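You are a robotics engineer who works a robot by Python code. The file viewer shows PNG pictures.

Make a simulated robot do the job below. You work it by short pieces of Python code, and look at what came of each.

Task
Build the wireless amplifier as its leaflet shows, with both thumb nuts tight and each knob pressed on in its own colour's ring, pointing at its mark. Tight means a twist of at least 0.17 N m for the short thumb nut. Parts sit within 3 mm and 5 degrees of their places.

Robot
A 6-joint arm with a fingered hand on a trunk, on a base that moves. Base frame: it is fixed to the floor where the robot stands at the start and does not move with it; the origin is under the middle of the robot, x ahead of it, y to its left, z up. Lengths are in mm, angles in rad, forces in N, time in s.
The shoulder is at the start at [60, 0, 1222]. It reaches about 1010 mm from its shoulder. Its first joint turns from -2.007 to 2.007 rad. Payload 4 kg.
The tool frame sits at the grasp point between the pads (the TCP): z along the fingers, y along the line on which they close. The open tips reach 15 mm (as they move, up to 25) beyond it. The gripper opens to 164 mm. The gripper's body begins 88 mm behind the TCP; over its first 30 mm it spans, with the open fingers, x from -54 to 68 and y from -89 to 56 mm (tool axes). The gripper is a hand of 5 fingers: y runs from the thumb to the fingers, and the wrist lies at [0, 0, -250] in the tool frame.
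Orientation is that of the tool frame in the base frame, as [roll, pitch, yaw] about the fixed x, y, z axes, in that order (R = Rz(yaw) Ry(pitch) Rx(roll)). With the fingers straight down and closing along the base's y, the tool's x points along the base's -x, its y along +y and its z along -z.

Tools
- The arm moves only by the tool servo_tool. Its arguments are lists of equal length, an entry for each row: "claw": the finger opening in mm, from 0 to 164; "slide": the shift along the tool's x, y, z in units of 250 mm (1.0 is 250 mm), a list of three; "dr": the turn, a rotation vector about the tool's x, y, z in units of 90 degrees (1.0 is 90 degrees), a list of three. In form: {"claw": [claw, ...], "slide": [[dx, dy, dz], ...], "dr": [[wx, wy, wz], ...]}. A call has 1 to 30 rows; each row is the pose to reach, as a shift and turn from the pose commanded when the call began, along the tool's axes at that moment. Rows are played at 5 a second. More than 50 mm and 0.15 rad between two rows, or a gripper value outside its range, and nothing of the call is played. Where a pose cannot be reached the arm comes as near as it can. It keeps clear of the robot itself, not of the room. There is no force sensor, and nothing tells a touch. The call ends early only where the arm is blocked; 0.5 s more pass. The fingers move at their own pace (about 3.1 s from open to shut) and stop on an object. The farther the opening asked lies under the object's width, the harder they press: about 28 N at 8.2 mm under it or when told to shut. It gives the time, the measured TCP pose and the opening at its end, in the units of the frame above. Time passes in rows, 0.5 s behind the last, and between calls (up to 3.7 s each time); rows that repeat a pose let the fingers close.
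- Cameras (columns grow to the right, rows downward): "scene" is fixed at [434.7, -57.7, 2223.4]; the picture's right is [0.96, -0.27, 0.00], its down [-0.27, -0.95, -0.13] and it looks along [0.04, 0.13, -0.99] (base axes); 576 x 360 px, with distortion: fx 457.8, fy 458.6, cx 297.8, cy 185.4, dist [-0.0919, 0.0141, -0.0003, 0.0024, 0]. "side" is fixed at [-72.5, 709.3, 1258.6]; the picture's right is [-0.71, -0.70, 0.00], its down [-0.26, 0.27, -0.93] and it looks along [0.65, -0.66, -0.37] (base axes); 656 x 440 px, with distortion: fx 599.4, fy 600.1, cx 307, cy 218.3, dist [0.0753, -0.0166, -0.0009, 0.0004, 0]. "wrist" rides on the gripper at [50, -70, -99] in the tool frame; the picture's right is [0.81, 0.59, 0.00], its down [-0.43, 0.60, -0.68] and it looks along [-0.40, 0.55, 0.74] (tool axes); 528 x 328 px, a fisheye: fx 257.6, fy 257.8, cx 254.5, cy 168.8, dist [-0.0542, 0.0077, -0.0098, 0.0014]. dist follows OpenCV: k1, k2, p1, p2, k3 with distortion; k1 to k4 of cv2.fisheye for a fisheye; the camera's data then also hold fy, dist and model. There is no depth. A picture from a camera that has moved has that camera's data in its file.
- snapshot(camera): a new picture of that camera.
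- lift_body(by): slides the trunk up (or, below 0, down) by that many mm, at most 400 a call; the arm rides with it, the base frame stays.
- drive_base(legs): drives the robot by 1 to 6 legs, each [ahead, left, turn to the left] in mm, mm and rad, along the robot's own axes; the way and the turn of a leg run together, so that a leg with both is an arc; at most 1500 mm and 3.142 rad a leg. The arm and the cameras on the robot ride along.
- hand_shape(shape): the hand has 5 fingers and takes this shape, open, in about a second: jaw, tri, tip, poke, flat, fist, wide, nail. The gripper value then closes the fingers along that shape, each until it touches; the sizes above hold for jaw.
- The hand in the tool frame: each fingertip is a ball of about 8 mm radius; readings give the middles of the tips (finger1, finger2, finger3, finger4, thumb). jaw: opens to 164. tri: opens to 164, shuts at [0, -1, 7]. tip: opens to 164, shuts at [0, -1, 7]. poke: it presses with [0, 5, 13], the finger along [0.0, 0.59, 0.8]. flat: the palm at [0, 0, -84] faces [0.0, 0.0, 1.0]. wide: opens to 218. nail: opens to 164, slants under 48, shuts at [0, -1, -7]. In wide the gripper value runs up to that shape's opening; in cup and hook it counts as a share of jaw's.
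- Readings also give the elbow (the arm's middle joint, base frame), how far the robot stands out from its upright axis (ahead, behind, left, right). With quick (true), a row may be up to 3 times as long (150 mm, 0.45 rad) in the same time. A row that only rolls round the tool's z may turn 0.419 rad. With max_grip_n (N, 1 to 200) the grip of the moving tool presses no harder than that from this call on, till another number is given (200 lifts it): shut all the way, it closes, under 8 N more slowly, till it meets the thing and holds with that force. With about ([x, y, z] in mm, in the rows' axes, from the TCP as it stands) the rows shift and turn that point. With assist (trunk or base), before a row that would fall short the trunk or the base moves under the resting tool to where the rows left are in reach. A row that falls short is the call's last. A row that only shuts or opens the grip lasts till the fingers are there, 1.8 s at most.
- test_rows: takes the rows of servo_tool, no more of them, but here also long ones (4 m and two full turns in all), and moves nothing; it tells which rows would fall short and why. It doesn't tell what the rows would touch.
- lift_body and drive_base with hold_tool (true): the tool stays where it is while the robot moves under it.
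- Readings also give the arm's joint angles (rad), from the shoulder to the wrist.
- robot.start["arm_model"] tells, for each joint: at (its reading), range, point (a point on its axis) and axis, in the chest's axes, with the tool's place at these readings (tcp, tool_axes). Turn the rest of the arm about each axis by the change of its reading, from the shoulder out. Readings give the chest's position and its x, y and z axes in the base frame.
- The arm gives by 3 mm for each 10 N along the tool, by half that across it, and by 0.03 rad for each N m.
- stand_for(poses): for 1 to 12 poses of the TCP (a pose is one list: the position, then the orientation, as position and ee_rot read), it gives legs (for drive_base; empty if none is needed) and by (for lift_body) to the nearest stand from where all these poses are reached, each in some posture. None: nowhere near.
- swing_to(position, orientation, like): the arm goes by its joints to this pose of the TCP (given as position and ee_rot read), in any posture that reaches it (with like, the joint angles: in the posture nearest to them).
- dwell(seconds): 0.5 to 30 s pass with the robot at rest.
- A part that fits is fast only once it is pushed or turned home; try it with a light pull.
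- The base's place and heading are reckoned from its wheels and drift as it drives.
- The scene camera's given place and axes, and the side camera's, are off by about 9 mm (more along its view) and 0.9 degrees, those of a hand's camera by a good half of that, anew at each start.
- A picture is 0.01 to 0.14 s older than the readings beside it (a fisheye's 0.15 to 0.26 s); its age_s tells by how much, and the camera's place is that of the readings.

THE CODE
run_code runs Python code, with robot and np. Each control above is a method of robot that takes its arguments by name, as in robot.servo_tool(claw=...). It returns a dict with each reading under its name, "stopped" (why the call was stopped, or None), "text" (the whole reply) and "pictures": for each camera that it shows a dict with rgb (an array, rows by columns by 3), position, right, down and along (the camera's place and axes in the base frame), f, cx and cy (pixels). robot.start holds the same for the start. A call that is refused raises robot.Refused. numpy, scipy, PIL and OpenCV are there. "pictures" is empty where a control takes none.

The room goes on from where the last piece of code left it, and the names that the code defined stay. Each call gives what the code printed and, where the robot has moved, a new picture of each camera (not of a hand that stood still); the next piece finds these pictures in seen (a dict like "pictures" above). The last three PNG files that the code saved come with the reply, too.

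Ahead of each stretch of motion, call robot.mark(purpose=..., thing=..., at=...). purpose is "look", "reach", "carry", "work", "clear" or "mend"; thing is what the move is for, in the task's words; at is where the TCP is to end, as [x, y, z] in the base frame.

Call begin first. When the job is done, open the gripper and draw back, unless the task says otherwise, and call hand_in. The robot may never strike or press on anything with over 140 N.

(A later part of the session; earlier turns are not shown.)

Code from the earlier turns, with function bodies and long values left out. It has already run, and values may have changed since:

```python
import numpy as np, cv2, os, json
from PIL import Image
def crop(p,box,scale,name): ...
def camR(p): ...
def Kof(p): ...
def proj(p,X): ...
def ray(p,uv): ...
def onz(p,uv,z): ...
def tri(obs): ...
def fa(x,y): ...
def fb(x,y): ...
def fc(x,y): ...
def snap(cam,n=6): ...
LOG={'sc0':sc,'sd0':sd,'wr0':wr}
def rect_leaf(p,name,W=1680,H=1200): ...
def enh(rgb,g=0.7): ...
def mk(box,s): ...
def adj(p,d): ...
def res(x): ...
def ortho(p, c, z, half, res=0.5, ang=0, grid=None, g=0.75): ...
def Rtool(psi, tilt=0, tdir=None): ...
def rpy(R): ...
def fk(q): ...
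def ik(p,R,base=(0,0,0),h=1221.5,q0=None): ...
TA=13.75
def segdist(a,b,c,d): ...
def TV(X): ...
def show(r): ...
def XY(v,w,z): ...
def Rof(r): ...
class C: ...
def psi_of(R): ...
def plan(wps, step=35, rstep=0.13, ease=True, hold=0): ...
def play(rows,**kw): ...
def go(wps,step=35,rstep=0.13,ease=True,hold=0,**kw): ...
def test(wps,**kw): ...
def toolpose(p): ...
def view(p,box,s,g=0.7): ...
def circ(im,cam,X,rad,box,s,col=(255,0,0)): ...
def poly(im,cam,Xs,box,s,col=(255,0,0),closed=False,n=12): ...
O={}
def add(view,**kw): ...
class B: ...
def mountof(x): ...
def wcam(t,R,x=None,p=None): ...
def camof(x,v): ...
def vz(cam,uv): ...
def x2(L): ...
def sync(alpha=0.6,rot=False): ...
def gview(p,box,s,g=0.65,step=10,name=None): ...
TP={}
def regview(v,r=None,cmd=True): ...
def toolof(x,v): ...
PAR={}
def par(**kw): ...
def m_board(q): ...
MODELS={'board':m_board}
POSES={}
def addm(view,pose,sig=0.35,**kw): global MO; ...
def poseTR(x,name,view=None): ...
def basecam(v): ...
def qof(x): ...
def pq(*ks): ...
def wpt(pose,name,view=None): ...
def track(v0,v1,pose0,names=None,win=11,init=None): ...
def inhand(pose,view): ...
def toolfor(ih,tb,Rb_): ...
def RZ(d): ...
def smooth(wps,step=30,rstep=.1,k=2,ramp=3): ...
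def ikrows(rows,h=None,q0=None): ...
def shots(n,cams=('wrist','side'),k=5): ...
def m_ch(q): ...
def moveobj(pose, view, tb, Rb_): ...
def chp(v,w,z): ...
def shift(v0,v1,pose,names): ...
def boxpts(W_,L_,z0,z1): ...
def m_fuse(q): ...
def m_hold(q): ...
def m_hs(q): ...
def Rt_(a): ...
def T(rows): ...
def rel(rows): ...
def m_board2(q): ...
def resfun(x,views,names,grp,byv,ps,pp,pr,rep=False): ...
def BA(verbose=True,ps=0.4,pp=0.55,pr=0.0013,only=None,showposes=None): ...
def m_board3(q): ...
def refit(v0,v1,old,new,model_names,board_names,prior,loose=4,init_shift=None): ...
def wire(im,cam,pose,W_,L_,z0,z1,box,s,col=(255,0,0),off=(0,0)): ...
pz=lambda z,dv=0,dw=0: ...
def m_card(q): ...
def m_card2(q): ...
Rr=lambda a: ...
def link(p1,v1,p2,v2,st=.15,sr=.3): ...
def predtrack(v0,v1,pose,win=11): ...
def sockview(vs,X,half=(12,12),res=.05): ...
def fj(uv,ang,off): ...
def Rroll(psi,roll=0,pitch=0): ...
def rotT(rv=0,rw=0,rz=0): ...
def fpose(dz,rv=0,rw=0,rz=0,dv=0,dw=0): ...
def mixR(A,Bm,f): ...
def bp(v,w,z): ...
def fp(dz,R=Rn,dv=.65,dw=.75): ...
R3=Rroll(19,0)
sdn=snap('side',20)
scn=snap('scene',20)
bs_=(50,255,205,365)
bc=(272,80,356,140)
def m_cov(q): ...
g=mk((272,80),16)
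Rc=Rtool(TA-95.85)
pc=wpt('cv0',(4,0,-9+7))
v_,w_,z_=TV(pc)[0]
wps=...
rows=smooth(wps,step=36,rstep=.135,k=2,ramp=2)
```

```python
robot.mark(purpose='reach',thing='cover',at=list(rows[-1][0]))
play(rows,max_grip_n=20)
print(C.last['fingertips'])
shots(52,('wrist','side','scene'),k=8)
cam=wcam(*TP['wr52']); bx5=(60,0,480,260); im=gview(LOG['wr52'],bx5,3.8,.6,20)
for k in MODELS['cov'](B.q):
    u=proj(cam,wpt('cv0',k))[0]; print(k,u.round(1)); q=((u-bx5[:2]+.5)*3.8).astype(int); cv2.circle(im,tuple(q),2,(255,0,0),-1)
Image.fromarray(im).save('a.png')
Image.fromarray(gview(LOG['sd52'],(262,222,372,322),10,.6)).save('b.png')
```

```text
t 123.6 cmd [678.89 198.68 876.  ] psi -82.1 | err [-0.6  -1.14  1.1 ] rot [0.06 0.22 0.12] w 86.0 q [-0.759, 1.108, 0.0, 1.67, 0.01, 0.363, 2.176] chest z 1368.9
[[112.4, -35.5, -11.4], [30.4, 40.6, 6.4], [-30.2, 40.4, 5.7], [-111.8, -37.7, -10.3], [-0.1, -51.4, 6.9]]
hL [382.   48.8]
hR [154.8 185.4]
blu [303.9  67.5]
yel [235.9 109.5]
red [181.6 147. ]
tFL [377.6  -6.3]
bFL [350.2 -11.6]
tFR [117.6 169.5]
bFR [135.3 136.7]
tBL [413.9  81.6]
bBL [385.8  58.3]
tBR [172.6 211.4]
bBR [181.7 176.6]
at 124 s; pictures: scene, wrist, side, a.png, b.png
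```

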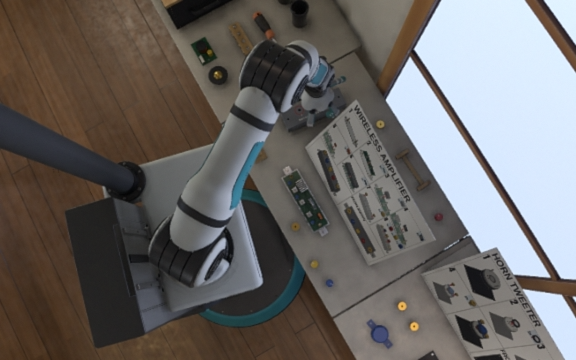

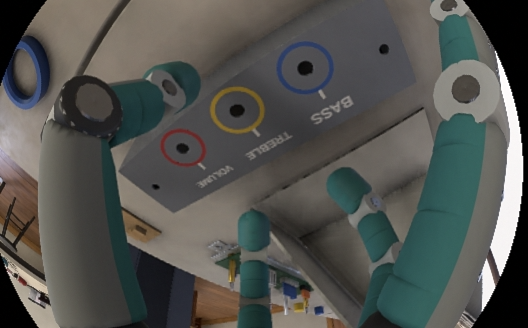

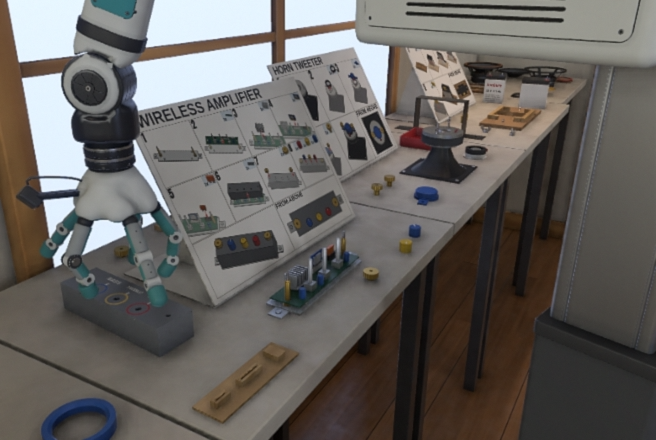

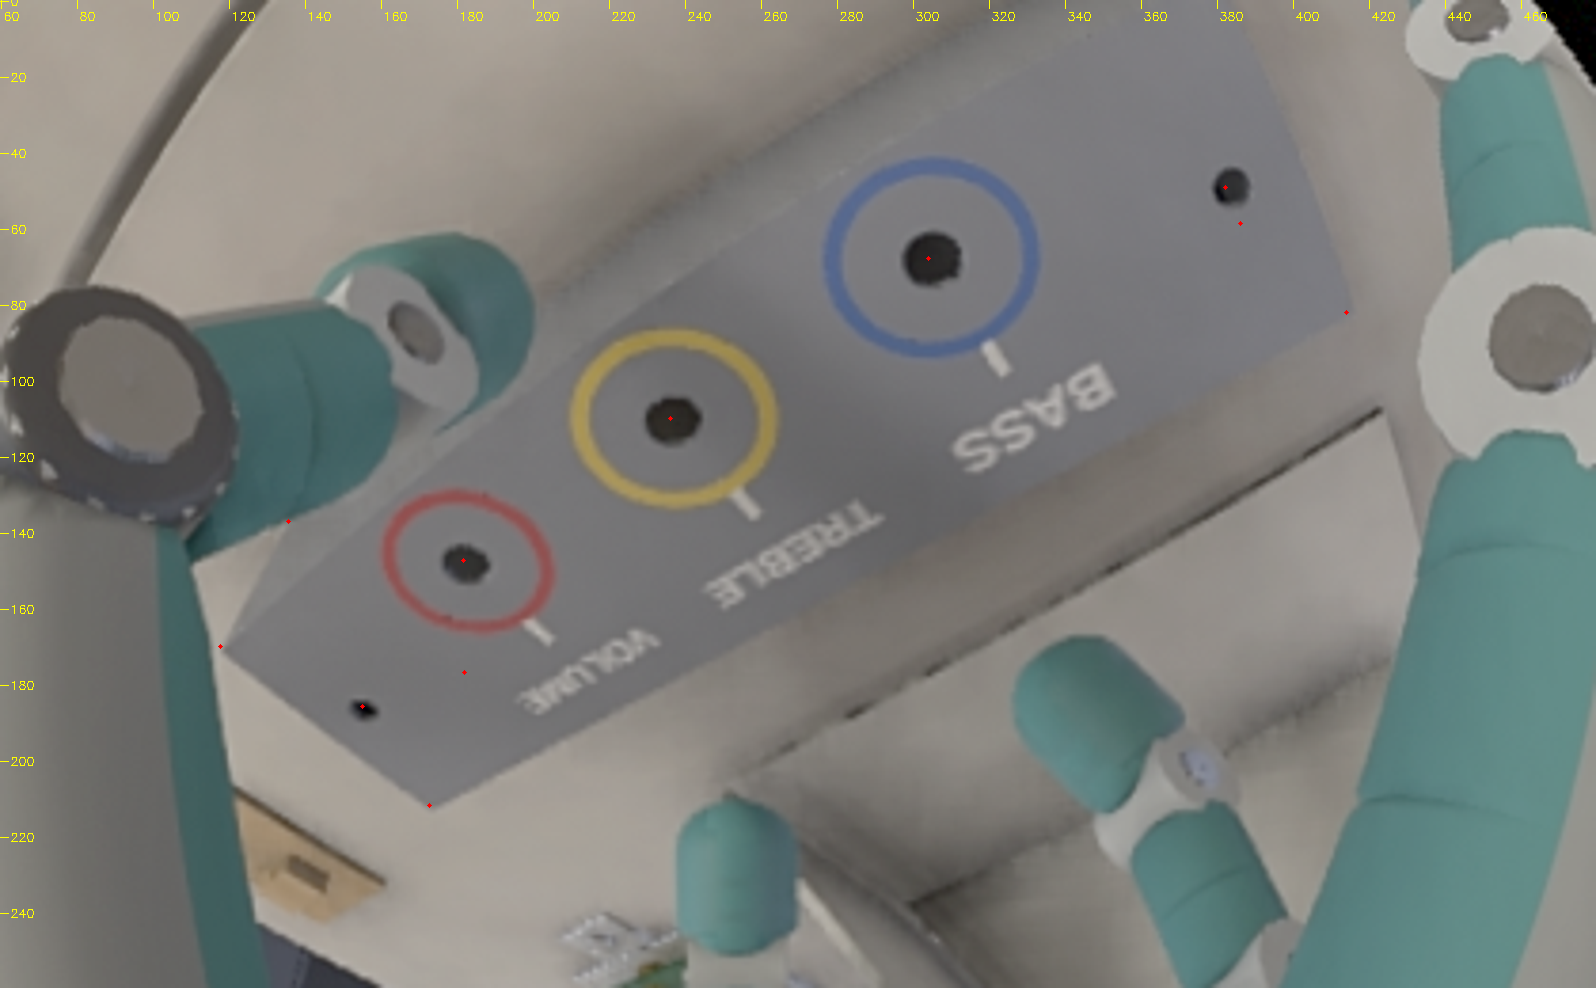

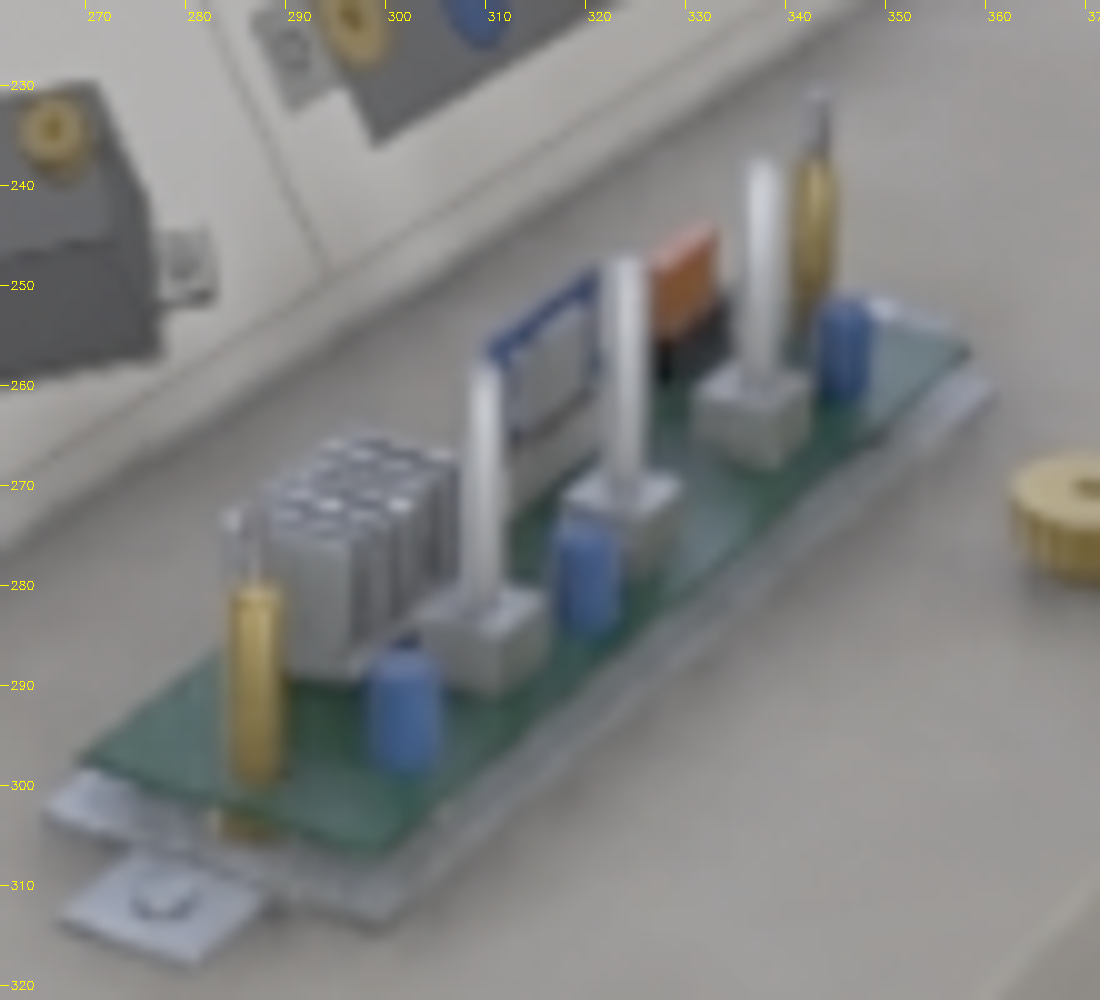

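```python
def blob(p,uv,rad,dark=True):
    g=p['rgb'].astype(float).mean(2); uv=np.array(uv,float)
    for it in range(3):
        yy,xx=np.mgrid[:g.shape[0],:g.shape[1]]; d=np.hypot(xx-uv[0],yy-uv[1]); m=d<rad
        bg=np.median(g[(d>=rad*.85)&(d<rad*1.1)]); fg=np.percentile(g[m],8 if dark else 92)
        w=np.clip(((g-bg)/(fg-bg)-.2)/.5,0,1)*m; uv=np.array([(w*xx).sum(),(w*yy).sum()])/w.sum()
    return uv,np.sqrt(w.sum()/np.pi)
def holes(view,pred,names=('hL','hR','blu','yel','red')):
    out={}
    for k in names:
        X=pred(k); cam=B.cam.get(view) or wcam(*TP[view]); u=proj(cam,X)[0]; d=np.linalg.norm(X-cam['position']); r=(5.5 if k[0]=='h' else 7)*257/d
        uv,rr=blob(LOG[view],u,r); out[k]=uv; print(k,uv.round(1),(uv-u).round(1),round(rr,1))
    return out
o=holes('wr52',lambda k:wpt('cv0',k))
g=mk((60,0),3.8)
addm('wr52','cv0',0.3,**o); addm('wr52','cv0',0.5,tFR=g(221,652),tBR=g(432,810),tBL=g(1353,314))
BA(verbose=['wr52','sd51'],showposes=['cv0']); pq('vL','vW','vH','hs','pv','ps')
t,R=poseTR(B.x,'cv0')
im=ortho(dict(B.cam['wr52'],rgb=LOG['wr52']['rgb']),t,t[2],(105,34),.14,TA+B.x['@cv0'][5],None,.6)
for w_ in(-44.23,0,44.23): x=int(im.shape[1]/2-w_/.14); cv2.line(im,(x,0),(x,im.shape[0]),(0,255,0),1)
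Image.fromarray(im).save('a.png'); print(inhand('cv0','wr52'))
```

```text
hL [383.5  48.8] [1.5 0. ] 5.0
hR [155.3 186.4] [0.5 0.9] 3.2
blu [304.8  67.7] [0.9 0.2] 7.6
yel [236.7 110.1] [0.8 0.6] 6.9
red [182.1 148. ] [0.5 0.9] 5.6
sd51 cv0 rms 0.19 {} d [  2.64  -2.88 -13.28] [-0.34  0.21 -0.32]
wr52 cv0 rms 0.22 {} d [-0.25  0.15 -0.62] [ 0.01 -0.01 -0.04]
mount [-0.46  2.   10.41] [-0.18  0.37  0.18] +- [0.24 0.25 0.53] [0.06 0.05 0.08]
cv0 [679.52 202.61 840.16   0.07  -0.03 -95.78] +- [0.35 0.36 0.65 0.09 0.13 0.1 ]
{'vL': (100.97, 0.23), 'vW': (29.31, 0.16), 'vH': (41.53, 0.38), 'hs': (88.31, 0.14), 'pv': (-12.01, 0.08), 'ps': (44.19, 0.07)}
(array([ 0.83, -4.5 , 35.93]), array([[-0.  ,  1.  , -0.01],
       [ 1.  ,  0.  , -0.  ],
       [-0.  , -0.01, -1.  ]]))
at 124 s; pictures: a.png
```

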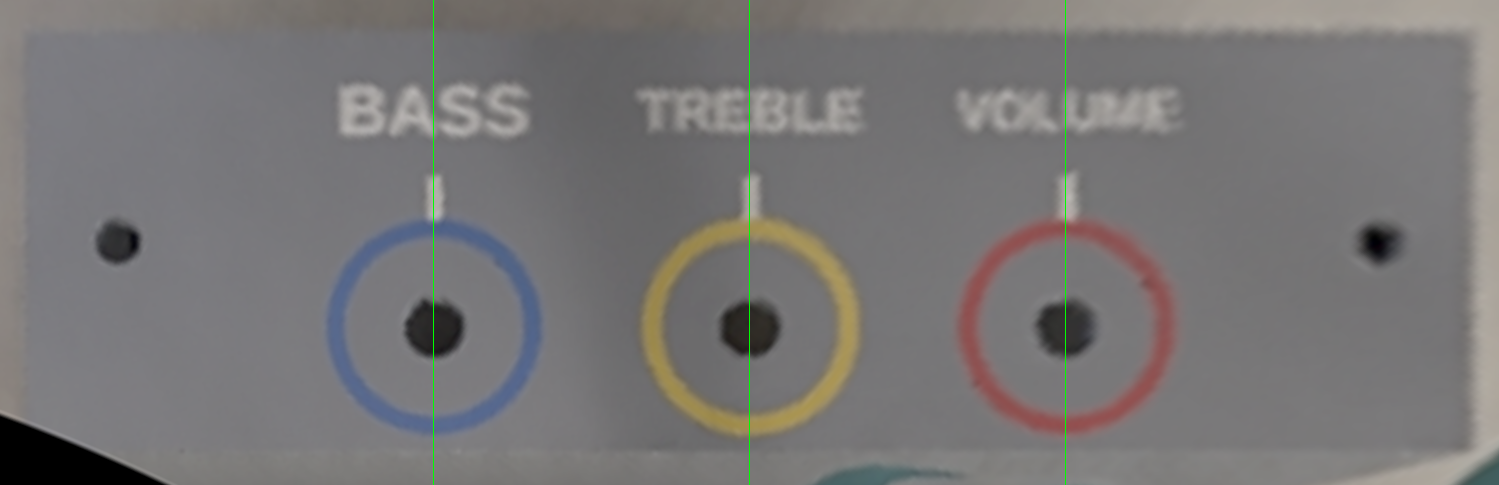

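```python
pg=C.p+C.R@np.array([.8,-.5,38.])
robot.mark(purpose='reach',thing='cover',at=list(pg))
rows=plan([(pg+[0,0,14],None,86),(pg,None,80)],step=14)
play(rows+[(pg,C.R,0),(pg,C.R,0)],max_grip_n=20)
print(C.last['fingertips'])
shots(53,k=6)
Image.fromarray(gview(LOG['sd53'],(30,200,230,370),6,.7,20)).save('b.png')
```

```text
t 126.3 cmd [679.74 199.09 838.  ] psi -82.1 | err [ 0.15 -0.5  -0.3 ] rot [0.06 0.4  0.06] w 61.7 q [-0.757, 1.208, 0.0, 1.595, 0.019, 0.339, 2.168] chest z 1368.8
[[106.4, -33.9, -5.6], [20.8, 30.2, 5.8], [-20.9, 30.7, 6.1], [-107.3, -33.2, -5.3], [0.1, -38.1, 5.8]]
at 126 s; pictures: scene, wrist, side, b.png
```

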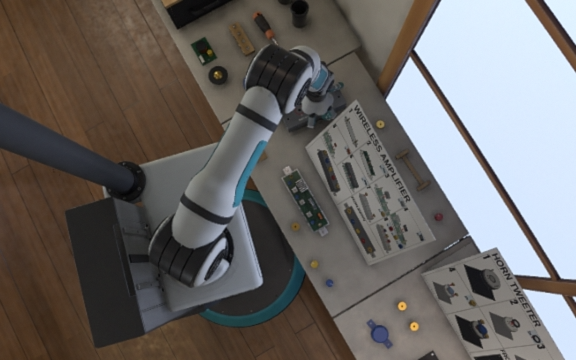

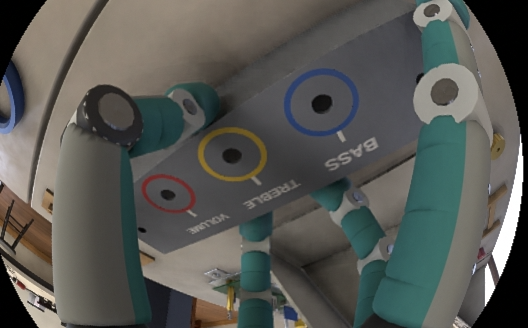

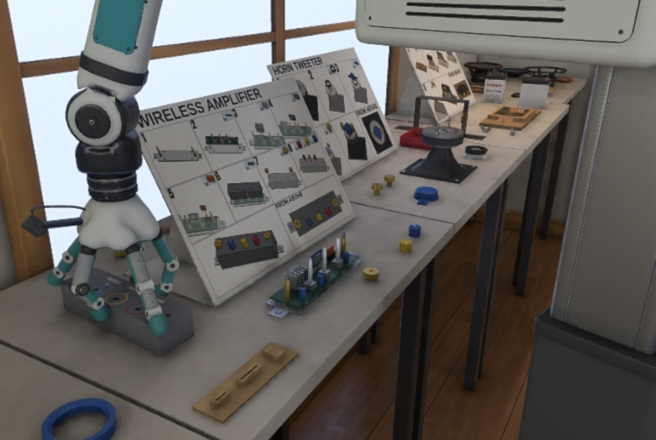

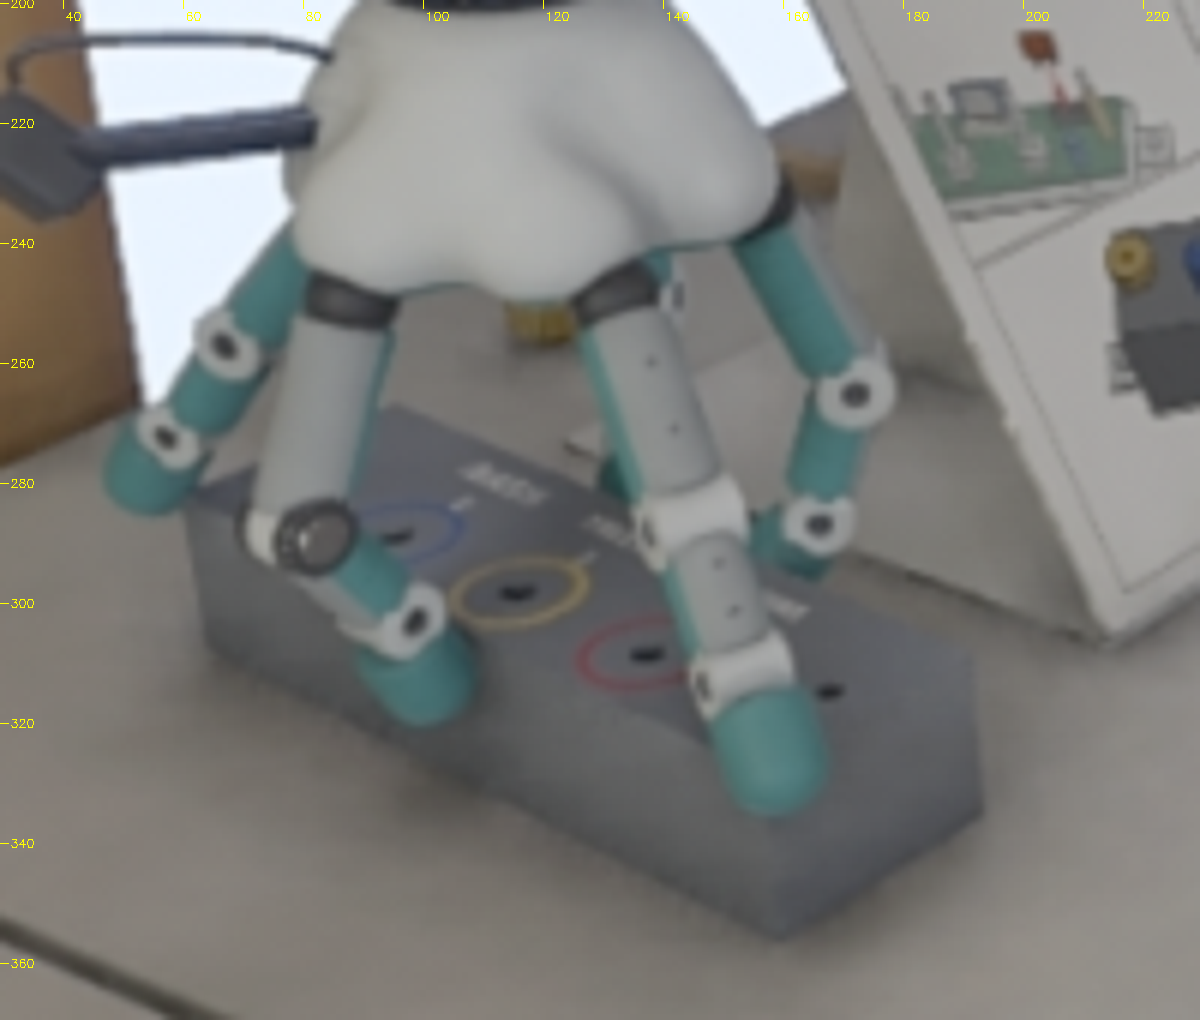

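```python
p=C.p.copy()
robot.mark(purpose='carry',thing='cover',at=list(p+[0,0,40]))
play([(p+[0,0,d],C.R,0) for d in (4,12,25,40)])
print(C.last['fingertips'])
shots(54,k=6)
Image.fromarray(gview(LOG['sd54'],(30,180,230,370),6,.7,20)).save('b.png')
Image.fromarray(np.vstack([gview(LOG['wr53'],(100,0,480,260),3,.6,20),gview(LOG['wr54'],(100,0,480,260),3,.6,20)])).save('a.png')
```

```text
t 127.5 cmd [679.74 199.09 878.  ] psi -82.1 | err [1.62 0.48 1.3 ] rot [0.11 0.16 0.24] w 61.5 q [-0.757, 1.103, 0.0, 1.669, 0.01, 0.368, 2.175] chest z 1368.8
[[107.9, -35.3, -6.0], [20.8, 30.2, 5.8], [-20.9, 30.7, 6.1], [-107.3, -33.2, -5.3], [0.1, -38.1, 5.8]]
at 127 s; pictures: scene, wrist, side, b.png, a.png
```

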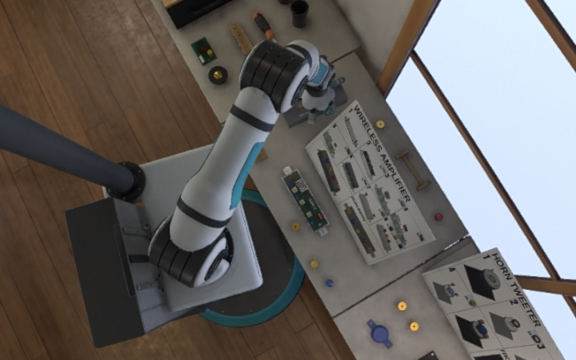

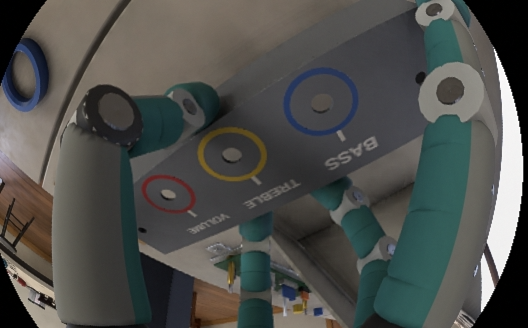

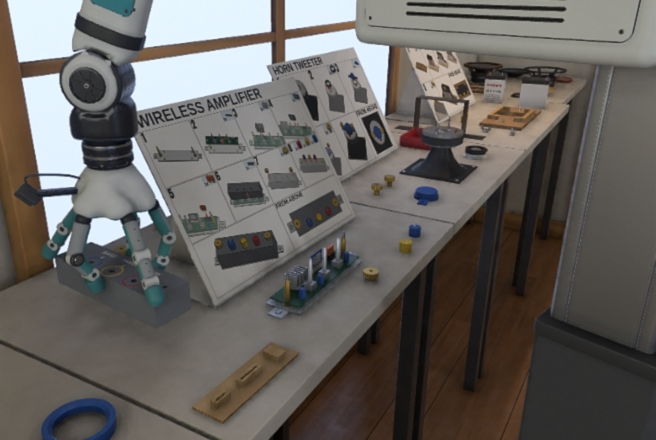

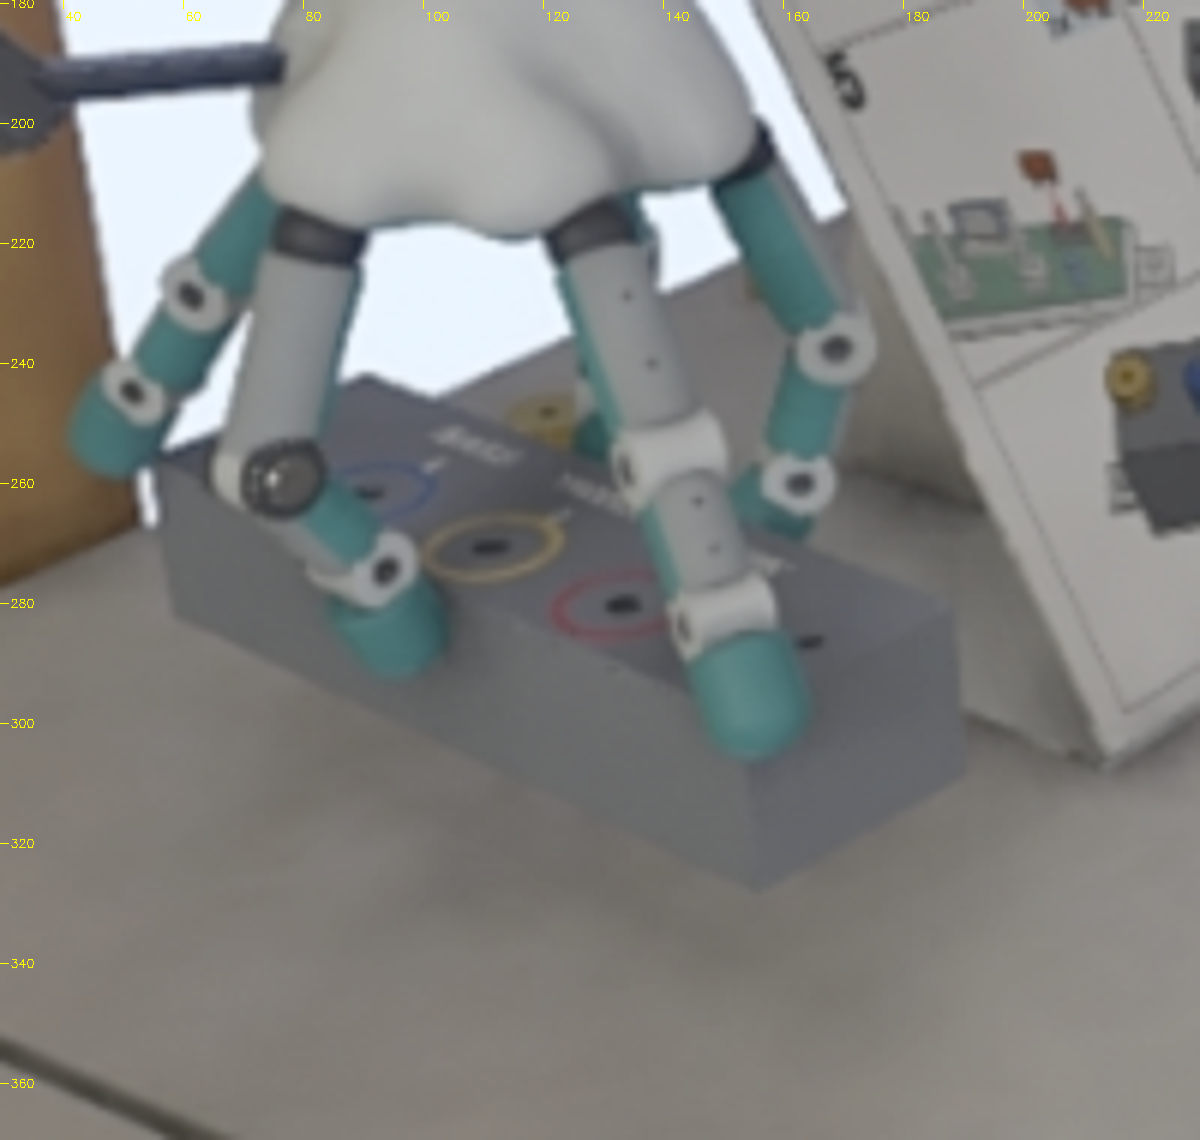

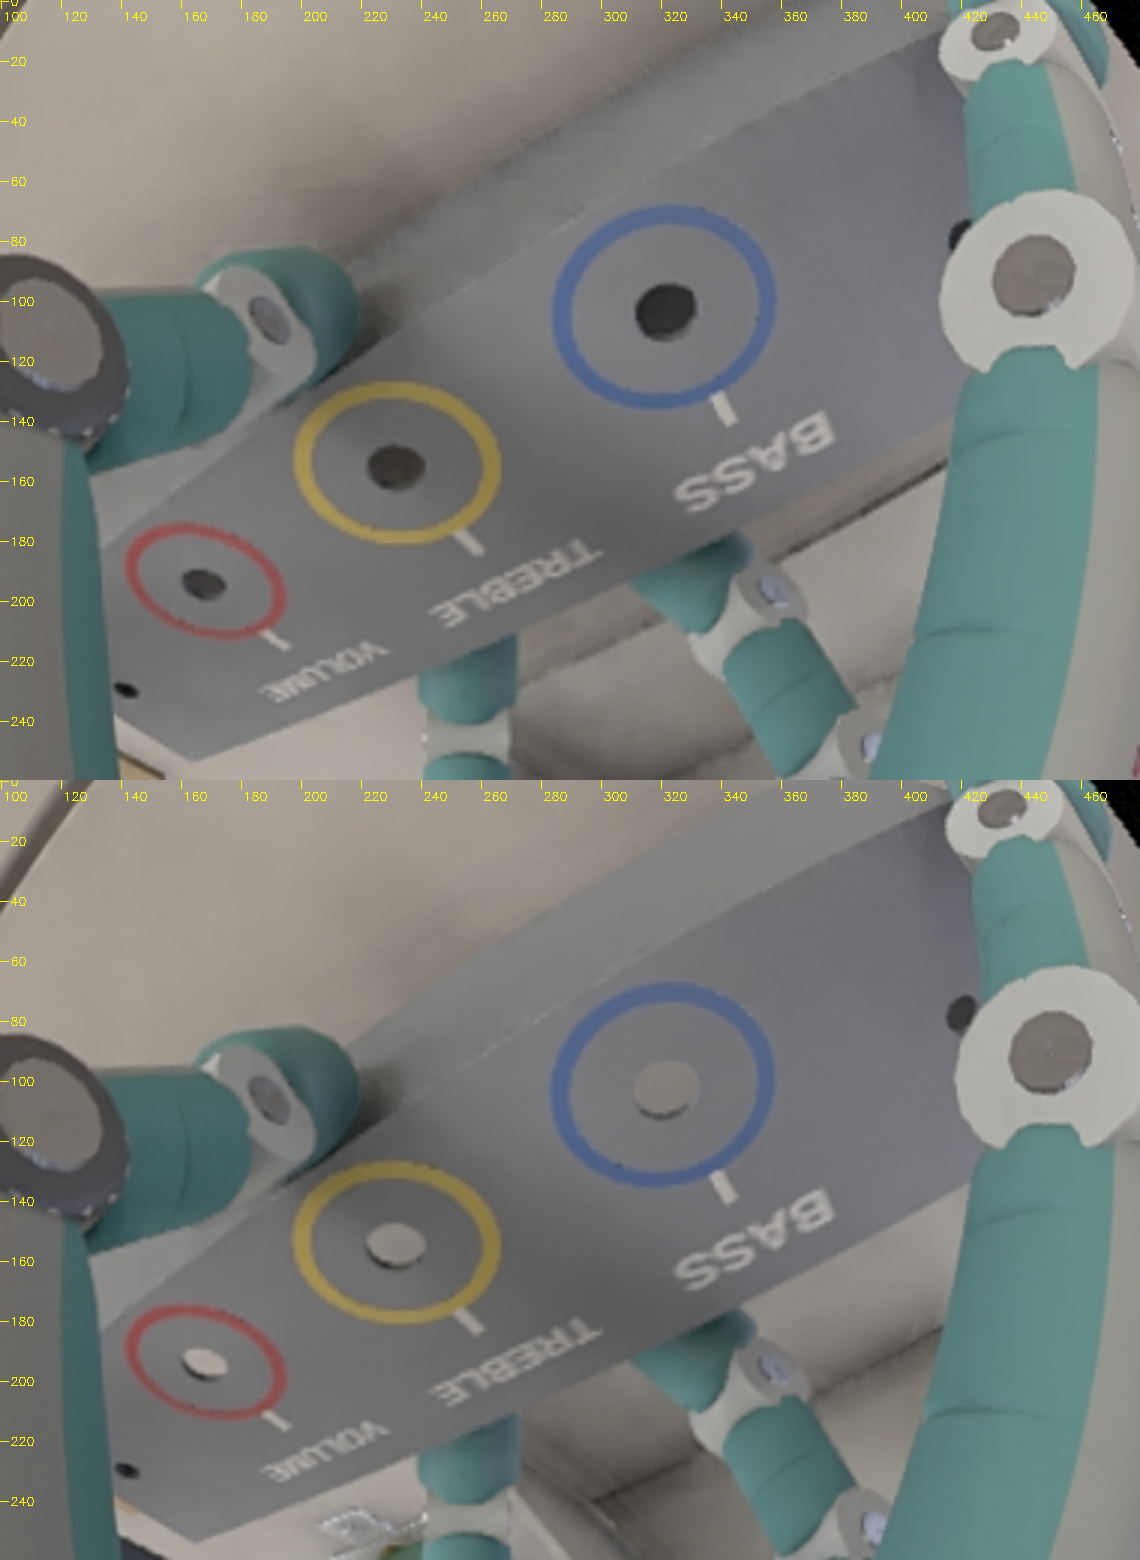

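```python
def ringc(view,cam,t,R,name,r0=13.95):
    # centre of a coloured ring, measured in the cover's top plane; returns its pixel
    c=np.array(MODELS['cov'](B.q)[name],float); img=LOG[view]['rgb'].astype(np.float32)
    for it in range(3):
        an=np.radians(np.arange(0,360,6)); rr=np.arange(r0-3.6,r0+3.61,.15)
        P=c+np.stack([np.outer(np.cos(an),rr),np.outer(np.sin(an),rr),np.zeros((len(an),len(rr)))],-1)
        u=proj(cam,t+P.reshape(-1,3)@R.T).astype(np.float32).reshape(len(an),len(rr),2)
        s=cv2.remap(img,u[...,0],u[...,1],cv2.INTER_LINEAR); s=s/(s.sum(-1,keepdims=True)+1e-6)
        ax={'blu':[-1,0,1.],'yel':[.5,.5,-1.],'red':[1,-.5,-.5]}[name]; f=s@np.array(ax)
        f=f-np.maximum(f[:,:4].mean(1),f[:,-4:].mean(1))[:,None]; mx=f.max(1); ok=(mx>.5*np.median(mx))&(mx>.02)
        w=np.clip(f-.3*mx[:,None],0,None); r=(w*rr).sum(1)/(w.sum(1)+1e-9)
        for k in range(2):
            A=np.c_[np.cos(an),np.sin(an),np.ones(len(an))]; sol=np.linalg.lstsq(A[ok],r[ok],rcond=None)[0]; e=r-A@sol; ok=ok&(np.abs(e)<max(.3,2*e[ok].std()))
        c=c+[sol[0],sol[1],0]
    return proj(cam,t+R@c)[0],sol[2],e[ok].std(),ok.sum()
def covmeas(view,pose,ih):
    tt,Rr=TP[view]; cam=wcam(tt,Rr); t=tt+Rr@ih[0]; R=Rr@ih[1]; out={}
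    for k in('blu','yel','red'):
        u,r,e,n=ringc(view,cam,t,R,k); out[k]=u; print(k,u.round(2),round(r,2),round(e,2),n)
    addm(view,pose,0.2,**out); return cam,t,R
ih0=inhand('cv0','wr52'); covmeas('wr52','cv0',ih0)
POSES['cv1']=dict(model='cov',prior=[680,202,881,0,0,-95.7],sig=[10,10,10,5,5,5])
ihc=(np.array([0,-4,-2.5]),ih0[1]); cam,t,R=covmeas('wr54','cv1',ihc)
g=mk((100,0),3); uR,_=blob(LOG['wr54'],g(127,1471-780),6); print(uR)
addm('wr54','cv1',0.4,hR=uR,tBR=g(195,1542-780),hL=(420.3,77.6))
g=mk((30,180),6)
addm('sd54','cv1',0.4,bFL=g(173,614),bFR=g(757,891),bBR=g(968,772),tBR=g(952,610),tBL=g(368,372),yel=g(491,547),red=g(623,606),blu=g(369,493),hR=g(809,642))
BA(verbose=['wr52','wr54','sd54'],showposes=['cv0','cv1']); pq('vL','vW','vH','hs','pv','ps')
ihc=inhand('cv1','wr54'); print(ihc)
tc_,Rc_=poseTR(B.x,'ch'); 
pt,Rt=toolfor(ihc,tc_+[0,0,41.5+66],Rc_); print(TV(pt),psi_of(Rt),TV(Rt[:,2]))
```

```text
blu [305.23  68.15] 13.78 0.04 60
yel [236.77 110.63] 13.77 0.04 60
red [182.2  148.35] 13.77 0.06 60
blu [321.65 103.4 ] 13.89 0.03 60
yel [231.42 155.92] 13.89 0.04 60
red [167.6  195.14] 13.88 0.05 60
[141.66 229.82]
wr52 cv0 rms 0.17 {} d [-0.23  0.32 -0.73] [-0.    0.   -0.02]
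wr54 cv1 rms 0.17 {} d [-0.06 -0.07 -0.15] [-0.   -0.04 -0.04]
sd54 cv1 rms 0.30 {'tBR': [0.4, -0.8]} d [  2.83  -2.88 -12.29] [-0.31  0.27 -0.32]
mount [-0.46  2.   10.42] [-0.19  0.39  0.21] +- [0.23 0.25 0.53] [0.06 0.05 0.07]
cv0 [679.56 202.7  840.15   0.06  -0.   -95.78] +- [0.34 0.35 0.63 0.09 0.13 0.1 ]
cv1 [681.26 203.29 881.26   0.12   0.07 -95.54] +- [0.43 0.43 0.64 0.12 0.34 0.12]
{'vL': (100.94, 0.2), 'vW': (29.28, 0.13), 'vH': (41.29, 0.29), 'hs': (88.29, 0.13), 'pv': (-11.9, 0.07), 'ps': (44.22, 0.06)}
(array([ 0.22, -4.39, -3.02]), array([[ 0.,  1., -0.],
       [ 1., -0., -0.],
       [-0., -0., -1.]]))
[[514.61 -34.69 906.49]] 13.55154677055075 [[-0. -0. -1.]]
at 127 s; pictures: none, as the robot has not moved
```

```python
v_,w_,z_=TV(pt)[0]; Rc=C.R.copy()
wps=[(XY(674,201,908),Rc,0),(XY(600,207,922),Rtool(-68),0),(XY(535,160,924),Rtool(-36),0),(XY(515,60,922),Rtool(-2),0),(XY(v_,w_,918),Rt,0),(pt,Rt,0)]
rows=smooth(wps,step=30,rstep=.11,k=2,ramp=2)
def leafdist(X):
    v,w,z=np.atleast_2d(TV(X)).T
    s=np.clip(((v-597)*148+(z-799)*265)/(148**2+265**2),0,1); return np.sqrt((v-597-148*s)**2+(z-799-265*s)**2+np.maximum(w-112,0)**2)
pts=np.array([[x,y,z] for x in(-101,-50,0,50,101) for y in(-34,25) for z in(-3,38.5)]+[[113,-37,-8],[-113,-37,-8],[45,62,-35],[-45,62,-35],[0,56,-100]])
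for p,R,w in rows: X=p+pts@R.T; print(TV(p)[0].round(),round(psi_of(R)),round(leafdist(X).min()),end=' | ')
print(len(rows),T(rows[:30]))
assert min(leafdist(p+pts@R.T).min() for p,R,w in rows)>25
robot.mark(purpose='carry',thing='cover',at=list(pt))
play(rows)
shots(55,k=8)
Image.fromarray(gview(LOG['sd55'],(240,190,390,330),8,.7,10)).save('b.png')
Image.fromarray(gview(LOG['wr55'],(60,0,480,260),3.8,.6,20)).save('a.png')
```

```text
[678. 200. 887.] -82 41 | [671. 201. 903.] -82 38 | [647. 203. 913.] -77 30 | [618. 205. 919.] -71 38 | [596. 203. 922.] -66 48 | [583. 195. 923.] -60 51 | [570. 186. 923.] -53 55 | [558. 177. 923.] -47 60 | [545. 168. 924.] -41 67 | [535. 156. 924.] -35 72 | [531. 139. 924.] -29 72 | [527. 121. 923.] -23 68 | [524. 103. 923.] -17 68 | [520.  85. 922.] -10 71 | [517.  66. 922.] -4 76 | [515.  41. 921.] 1 75 | [515.  12. 920.] 6 78 | [515. -17. 918.] 11 85 | [515. -30. 912.] 14 86 | [515. -35. 906.] 14 83 | 20 every row is in reach
t 131.9 cmd [514.61 -34.69 906.49] psi 13.6 | err [0.2  0.86 1.31] rot [ 0.16  0.13 -0.08] w 60.8 q [-0.323, 0.881, 0.0, 2.391, 0.016, -0.127, 0.07] chest z 1369.0
at 132 s; pictures: scene, wrist, side, b.png, a.png
```

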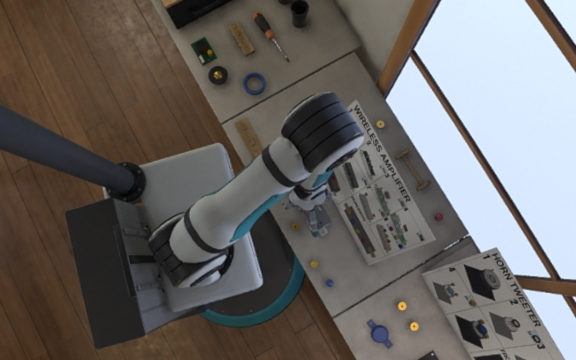

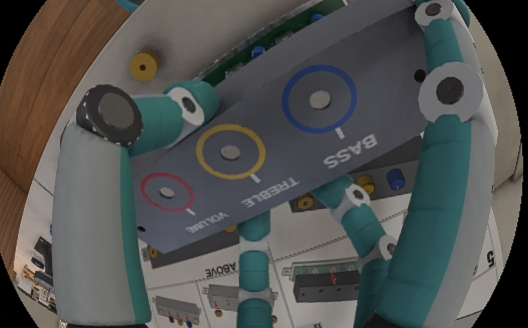

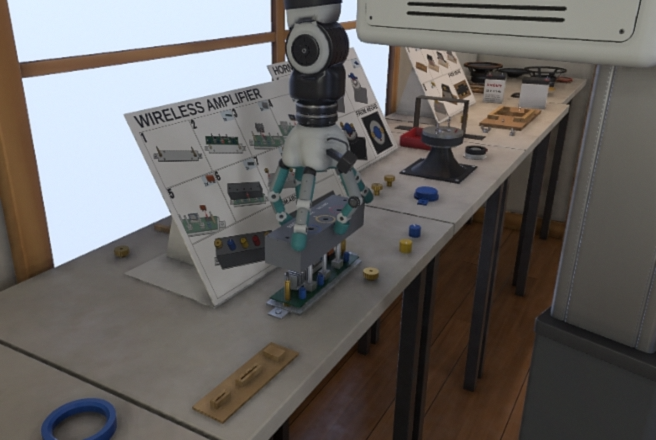

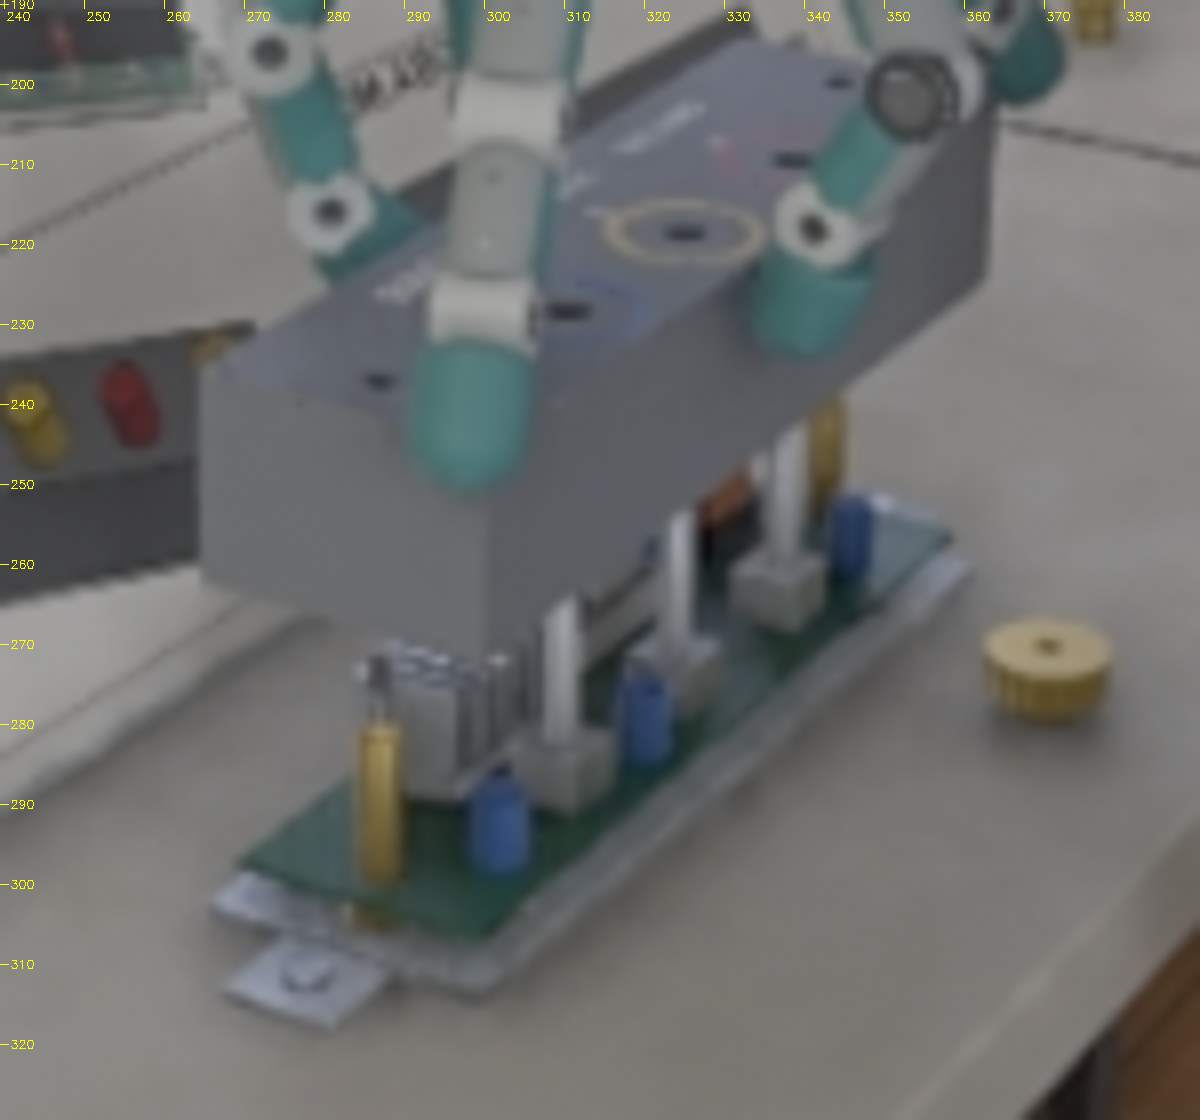

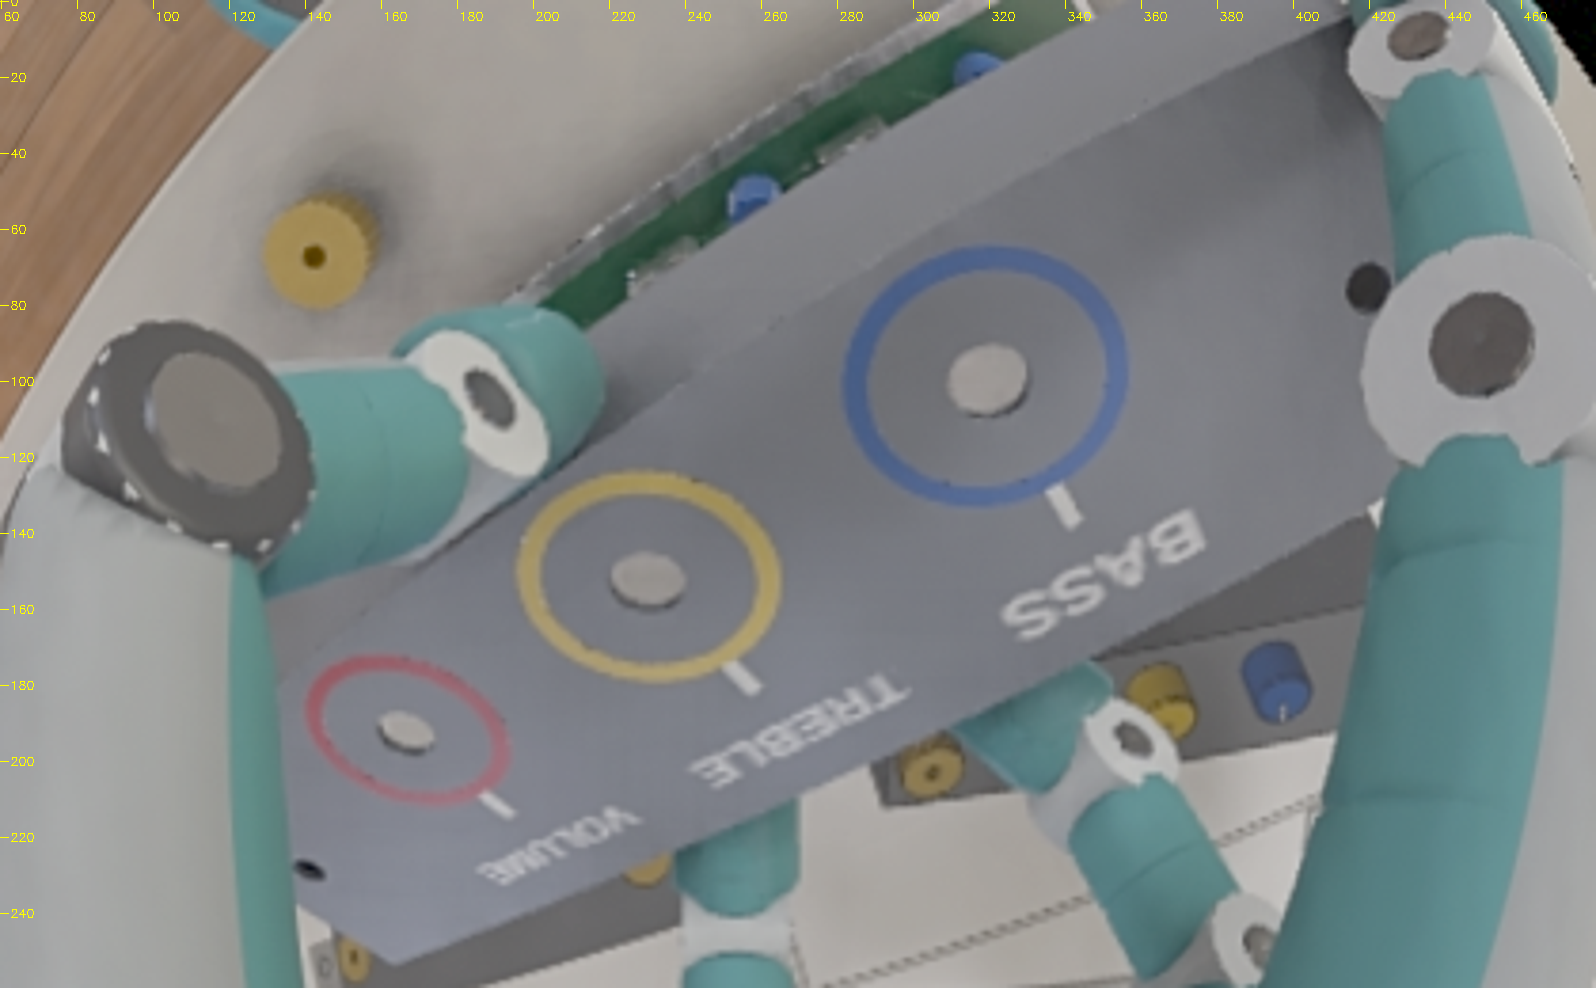

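```python
POSES['cv2']=dict(model='cov',prior=[510,-34,909,0,0,0],sig=[10,10,10,5,5,5])
cam,t,R=covmeas('wr55','cv2',(ihc[0]+[0,-1.5,.5],ihc[1]))
g=mk((60,0),3.8); uR,_=blob(LOG['wr55'],g(309,869),6); print(uR)
addm('wr55','cv2',0.4,hR=uR,tBR=g(392,965),hL=g(1369,287))
sdn=snap('side',20); LOG['sd55']=sdn
g=mk((240,190),8)
hs_={}
for k,xy in dict(hL=(379,381),blu=(568,311),yel=(685,233),red=(793,160),hR=(840,82)).items():
    hs_[k]=blob(sdn,g(*xy),3.6)[0]; print(k,hs_[k].round(2),np.round(g(*xy),2))
addm('sd55','cv2',0.25,**hs_); addm('sd55','cv2',0.4,bBL=g(200,582),bFR=g(988,283),tBR=g(742,36))
print({k:list(O[k]) for k in O if 'nut' in k})
# nut's hole as a landmark
for v in ['wr34','wr37','wr45','wr46','wr47','wr55']:
    cam=B.cam.get(v) or wcam(*TP[v]); X=B.P['nutF']; u=proj(cam,X)[0]; d=np.linalg.norm(X-cam['position'])
    uv,rr=blob(LOG[v],u,6*257/d); print(v,u.round(1),uv.round(1),round(rr,1)); add(v,nutF=uv)
BA(verbose=['wr55','sd55'],showposes=['cv2','ch','bs3']); print(TV(B.P['nutF']))
print(inhand('cv2','wr55'))
b6=(262,222,372,322); im=gview(LOG['sd52'],b6,10,.6)
for ps,ks in(('bs3',('sh1','sh2','sh3')),('ch',('topL','topR','shoL','shoR','FL','BL','FR'))):
    for k in ks:
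        q=((proj(B.cam['sd'],wpt(ps,k))[0]-b6[:2]+.5)*10).astype(int); cv2.circle(im,tuple(q),3,(255,0,0),-1)
Image.fromarray(im).save('a.png')
```

```text
blu [320.15 100.65] 13.82 0.04 60
yel [229.99 153.47] 13.84 0.07 60
red [166.23 193.17] 13.84 0.09 60
[140.44 228.61]
hL [286.97 237.25] [286.94 237.19]
blu [310.55 228.47] [310.56 228.44]
yel [325.12 218.54] [325.19 218.69]
red [339.47 209.74] [338.69 209.56]
hR [348.17 200.75] [344.56 199.81]
{'nutF': ['sd', 'sc', 'wr0', 'wr2', 'wr9', 'wr10', 'wr14'], 'nutB': ['sd', 'sc']}
wr34 [99.8 85.2] [100.4  83.6] 4.5
wr37 [100.3  84.1] [101.5  82.1] 4.5
wr45 [167.1  17.9] [167.4  17.1] 4.9
wr46 [156.9  20. ] [157.7  19.8] 5.5
wr47 [152.8  21.5] [153.6  21.5] 5.8
wr55 [142.8  68.1] [142.3  67.2] 3.1
wr55 cv2 rms 0.15 {} d [ 0.31 -0.14 -0.98] [ 0.   -0.03 -0.  ]
sd55 cv2 rms 0.82 {'hR': [-3.0, -0.8]} d [  2.74  -2.86 -12.43] [-0.31  0.28 -0.31]
mount [-0.54  1.99 10.72] [-0.19  0.39  0.21] +- [0.22 0.24 0.52] [0.06 0.05 0.07]
ch [510.19 -34.35 801.81   0.     0.    -0.02] +- [0.2  0.21 0.59 0.02 0.02 0.1 ]
bs3 [510.18 -34.27 808.8    0.03  -0.04  -0.27] +- [0.23 0.24 0.44 0.07 0.08 0.1 ]
cv2 [508.96 -33.82 908.56   0.07  -1.01  -0.24] +- [0.29 0.4  0.56 0.11 0.36 0.12]
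[[442.82 -89.43 811.68]]
(array([ 0.23, -5.56, -2.48]), array([[ 0.  ,  1.  , -0.  ],
       [ 1.  , -0.  , -0.02],
       [-0.02, -0.  , -1.  ]]))
at 132 s; pictures: a.png
```

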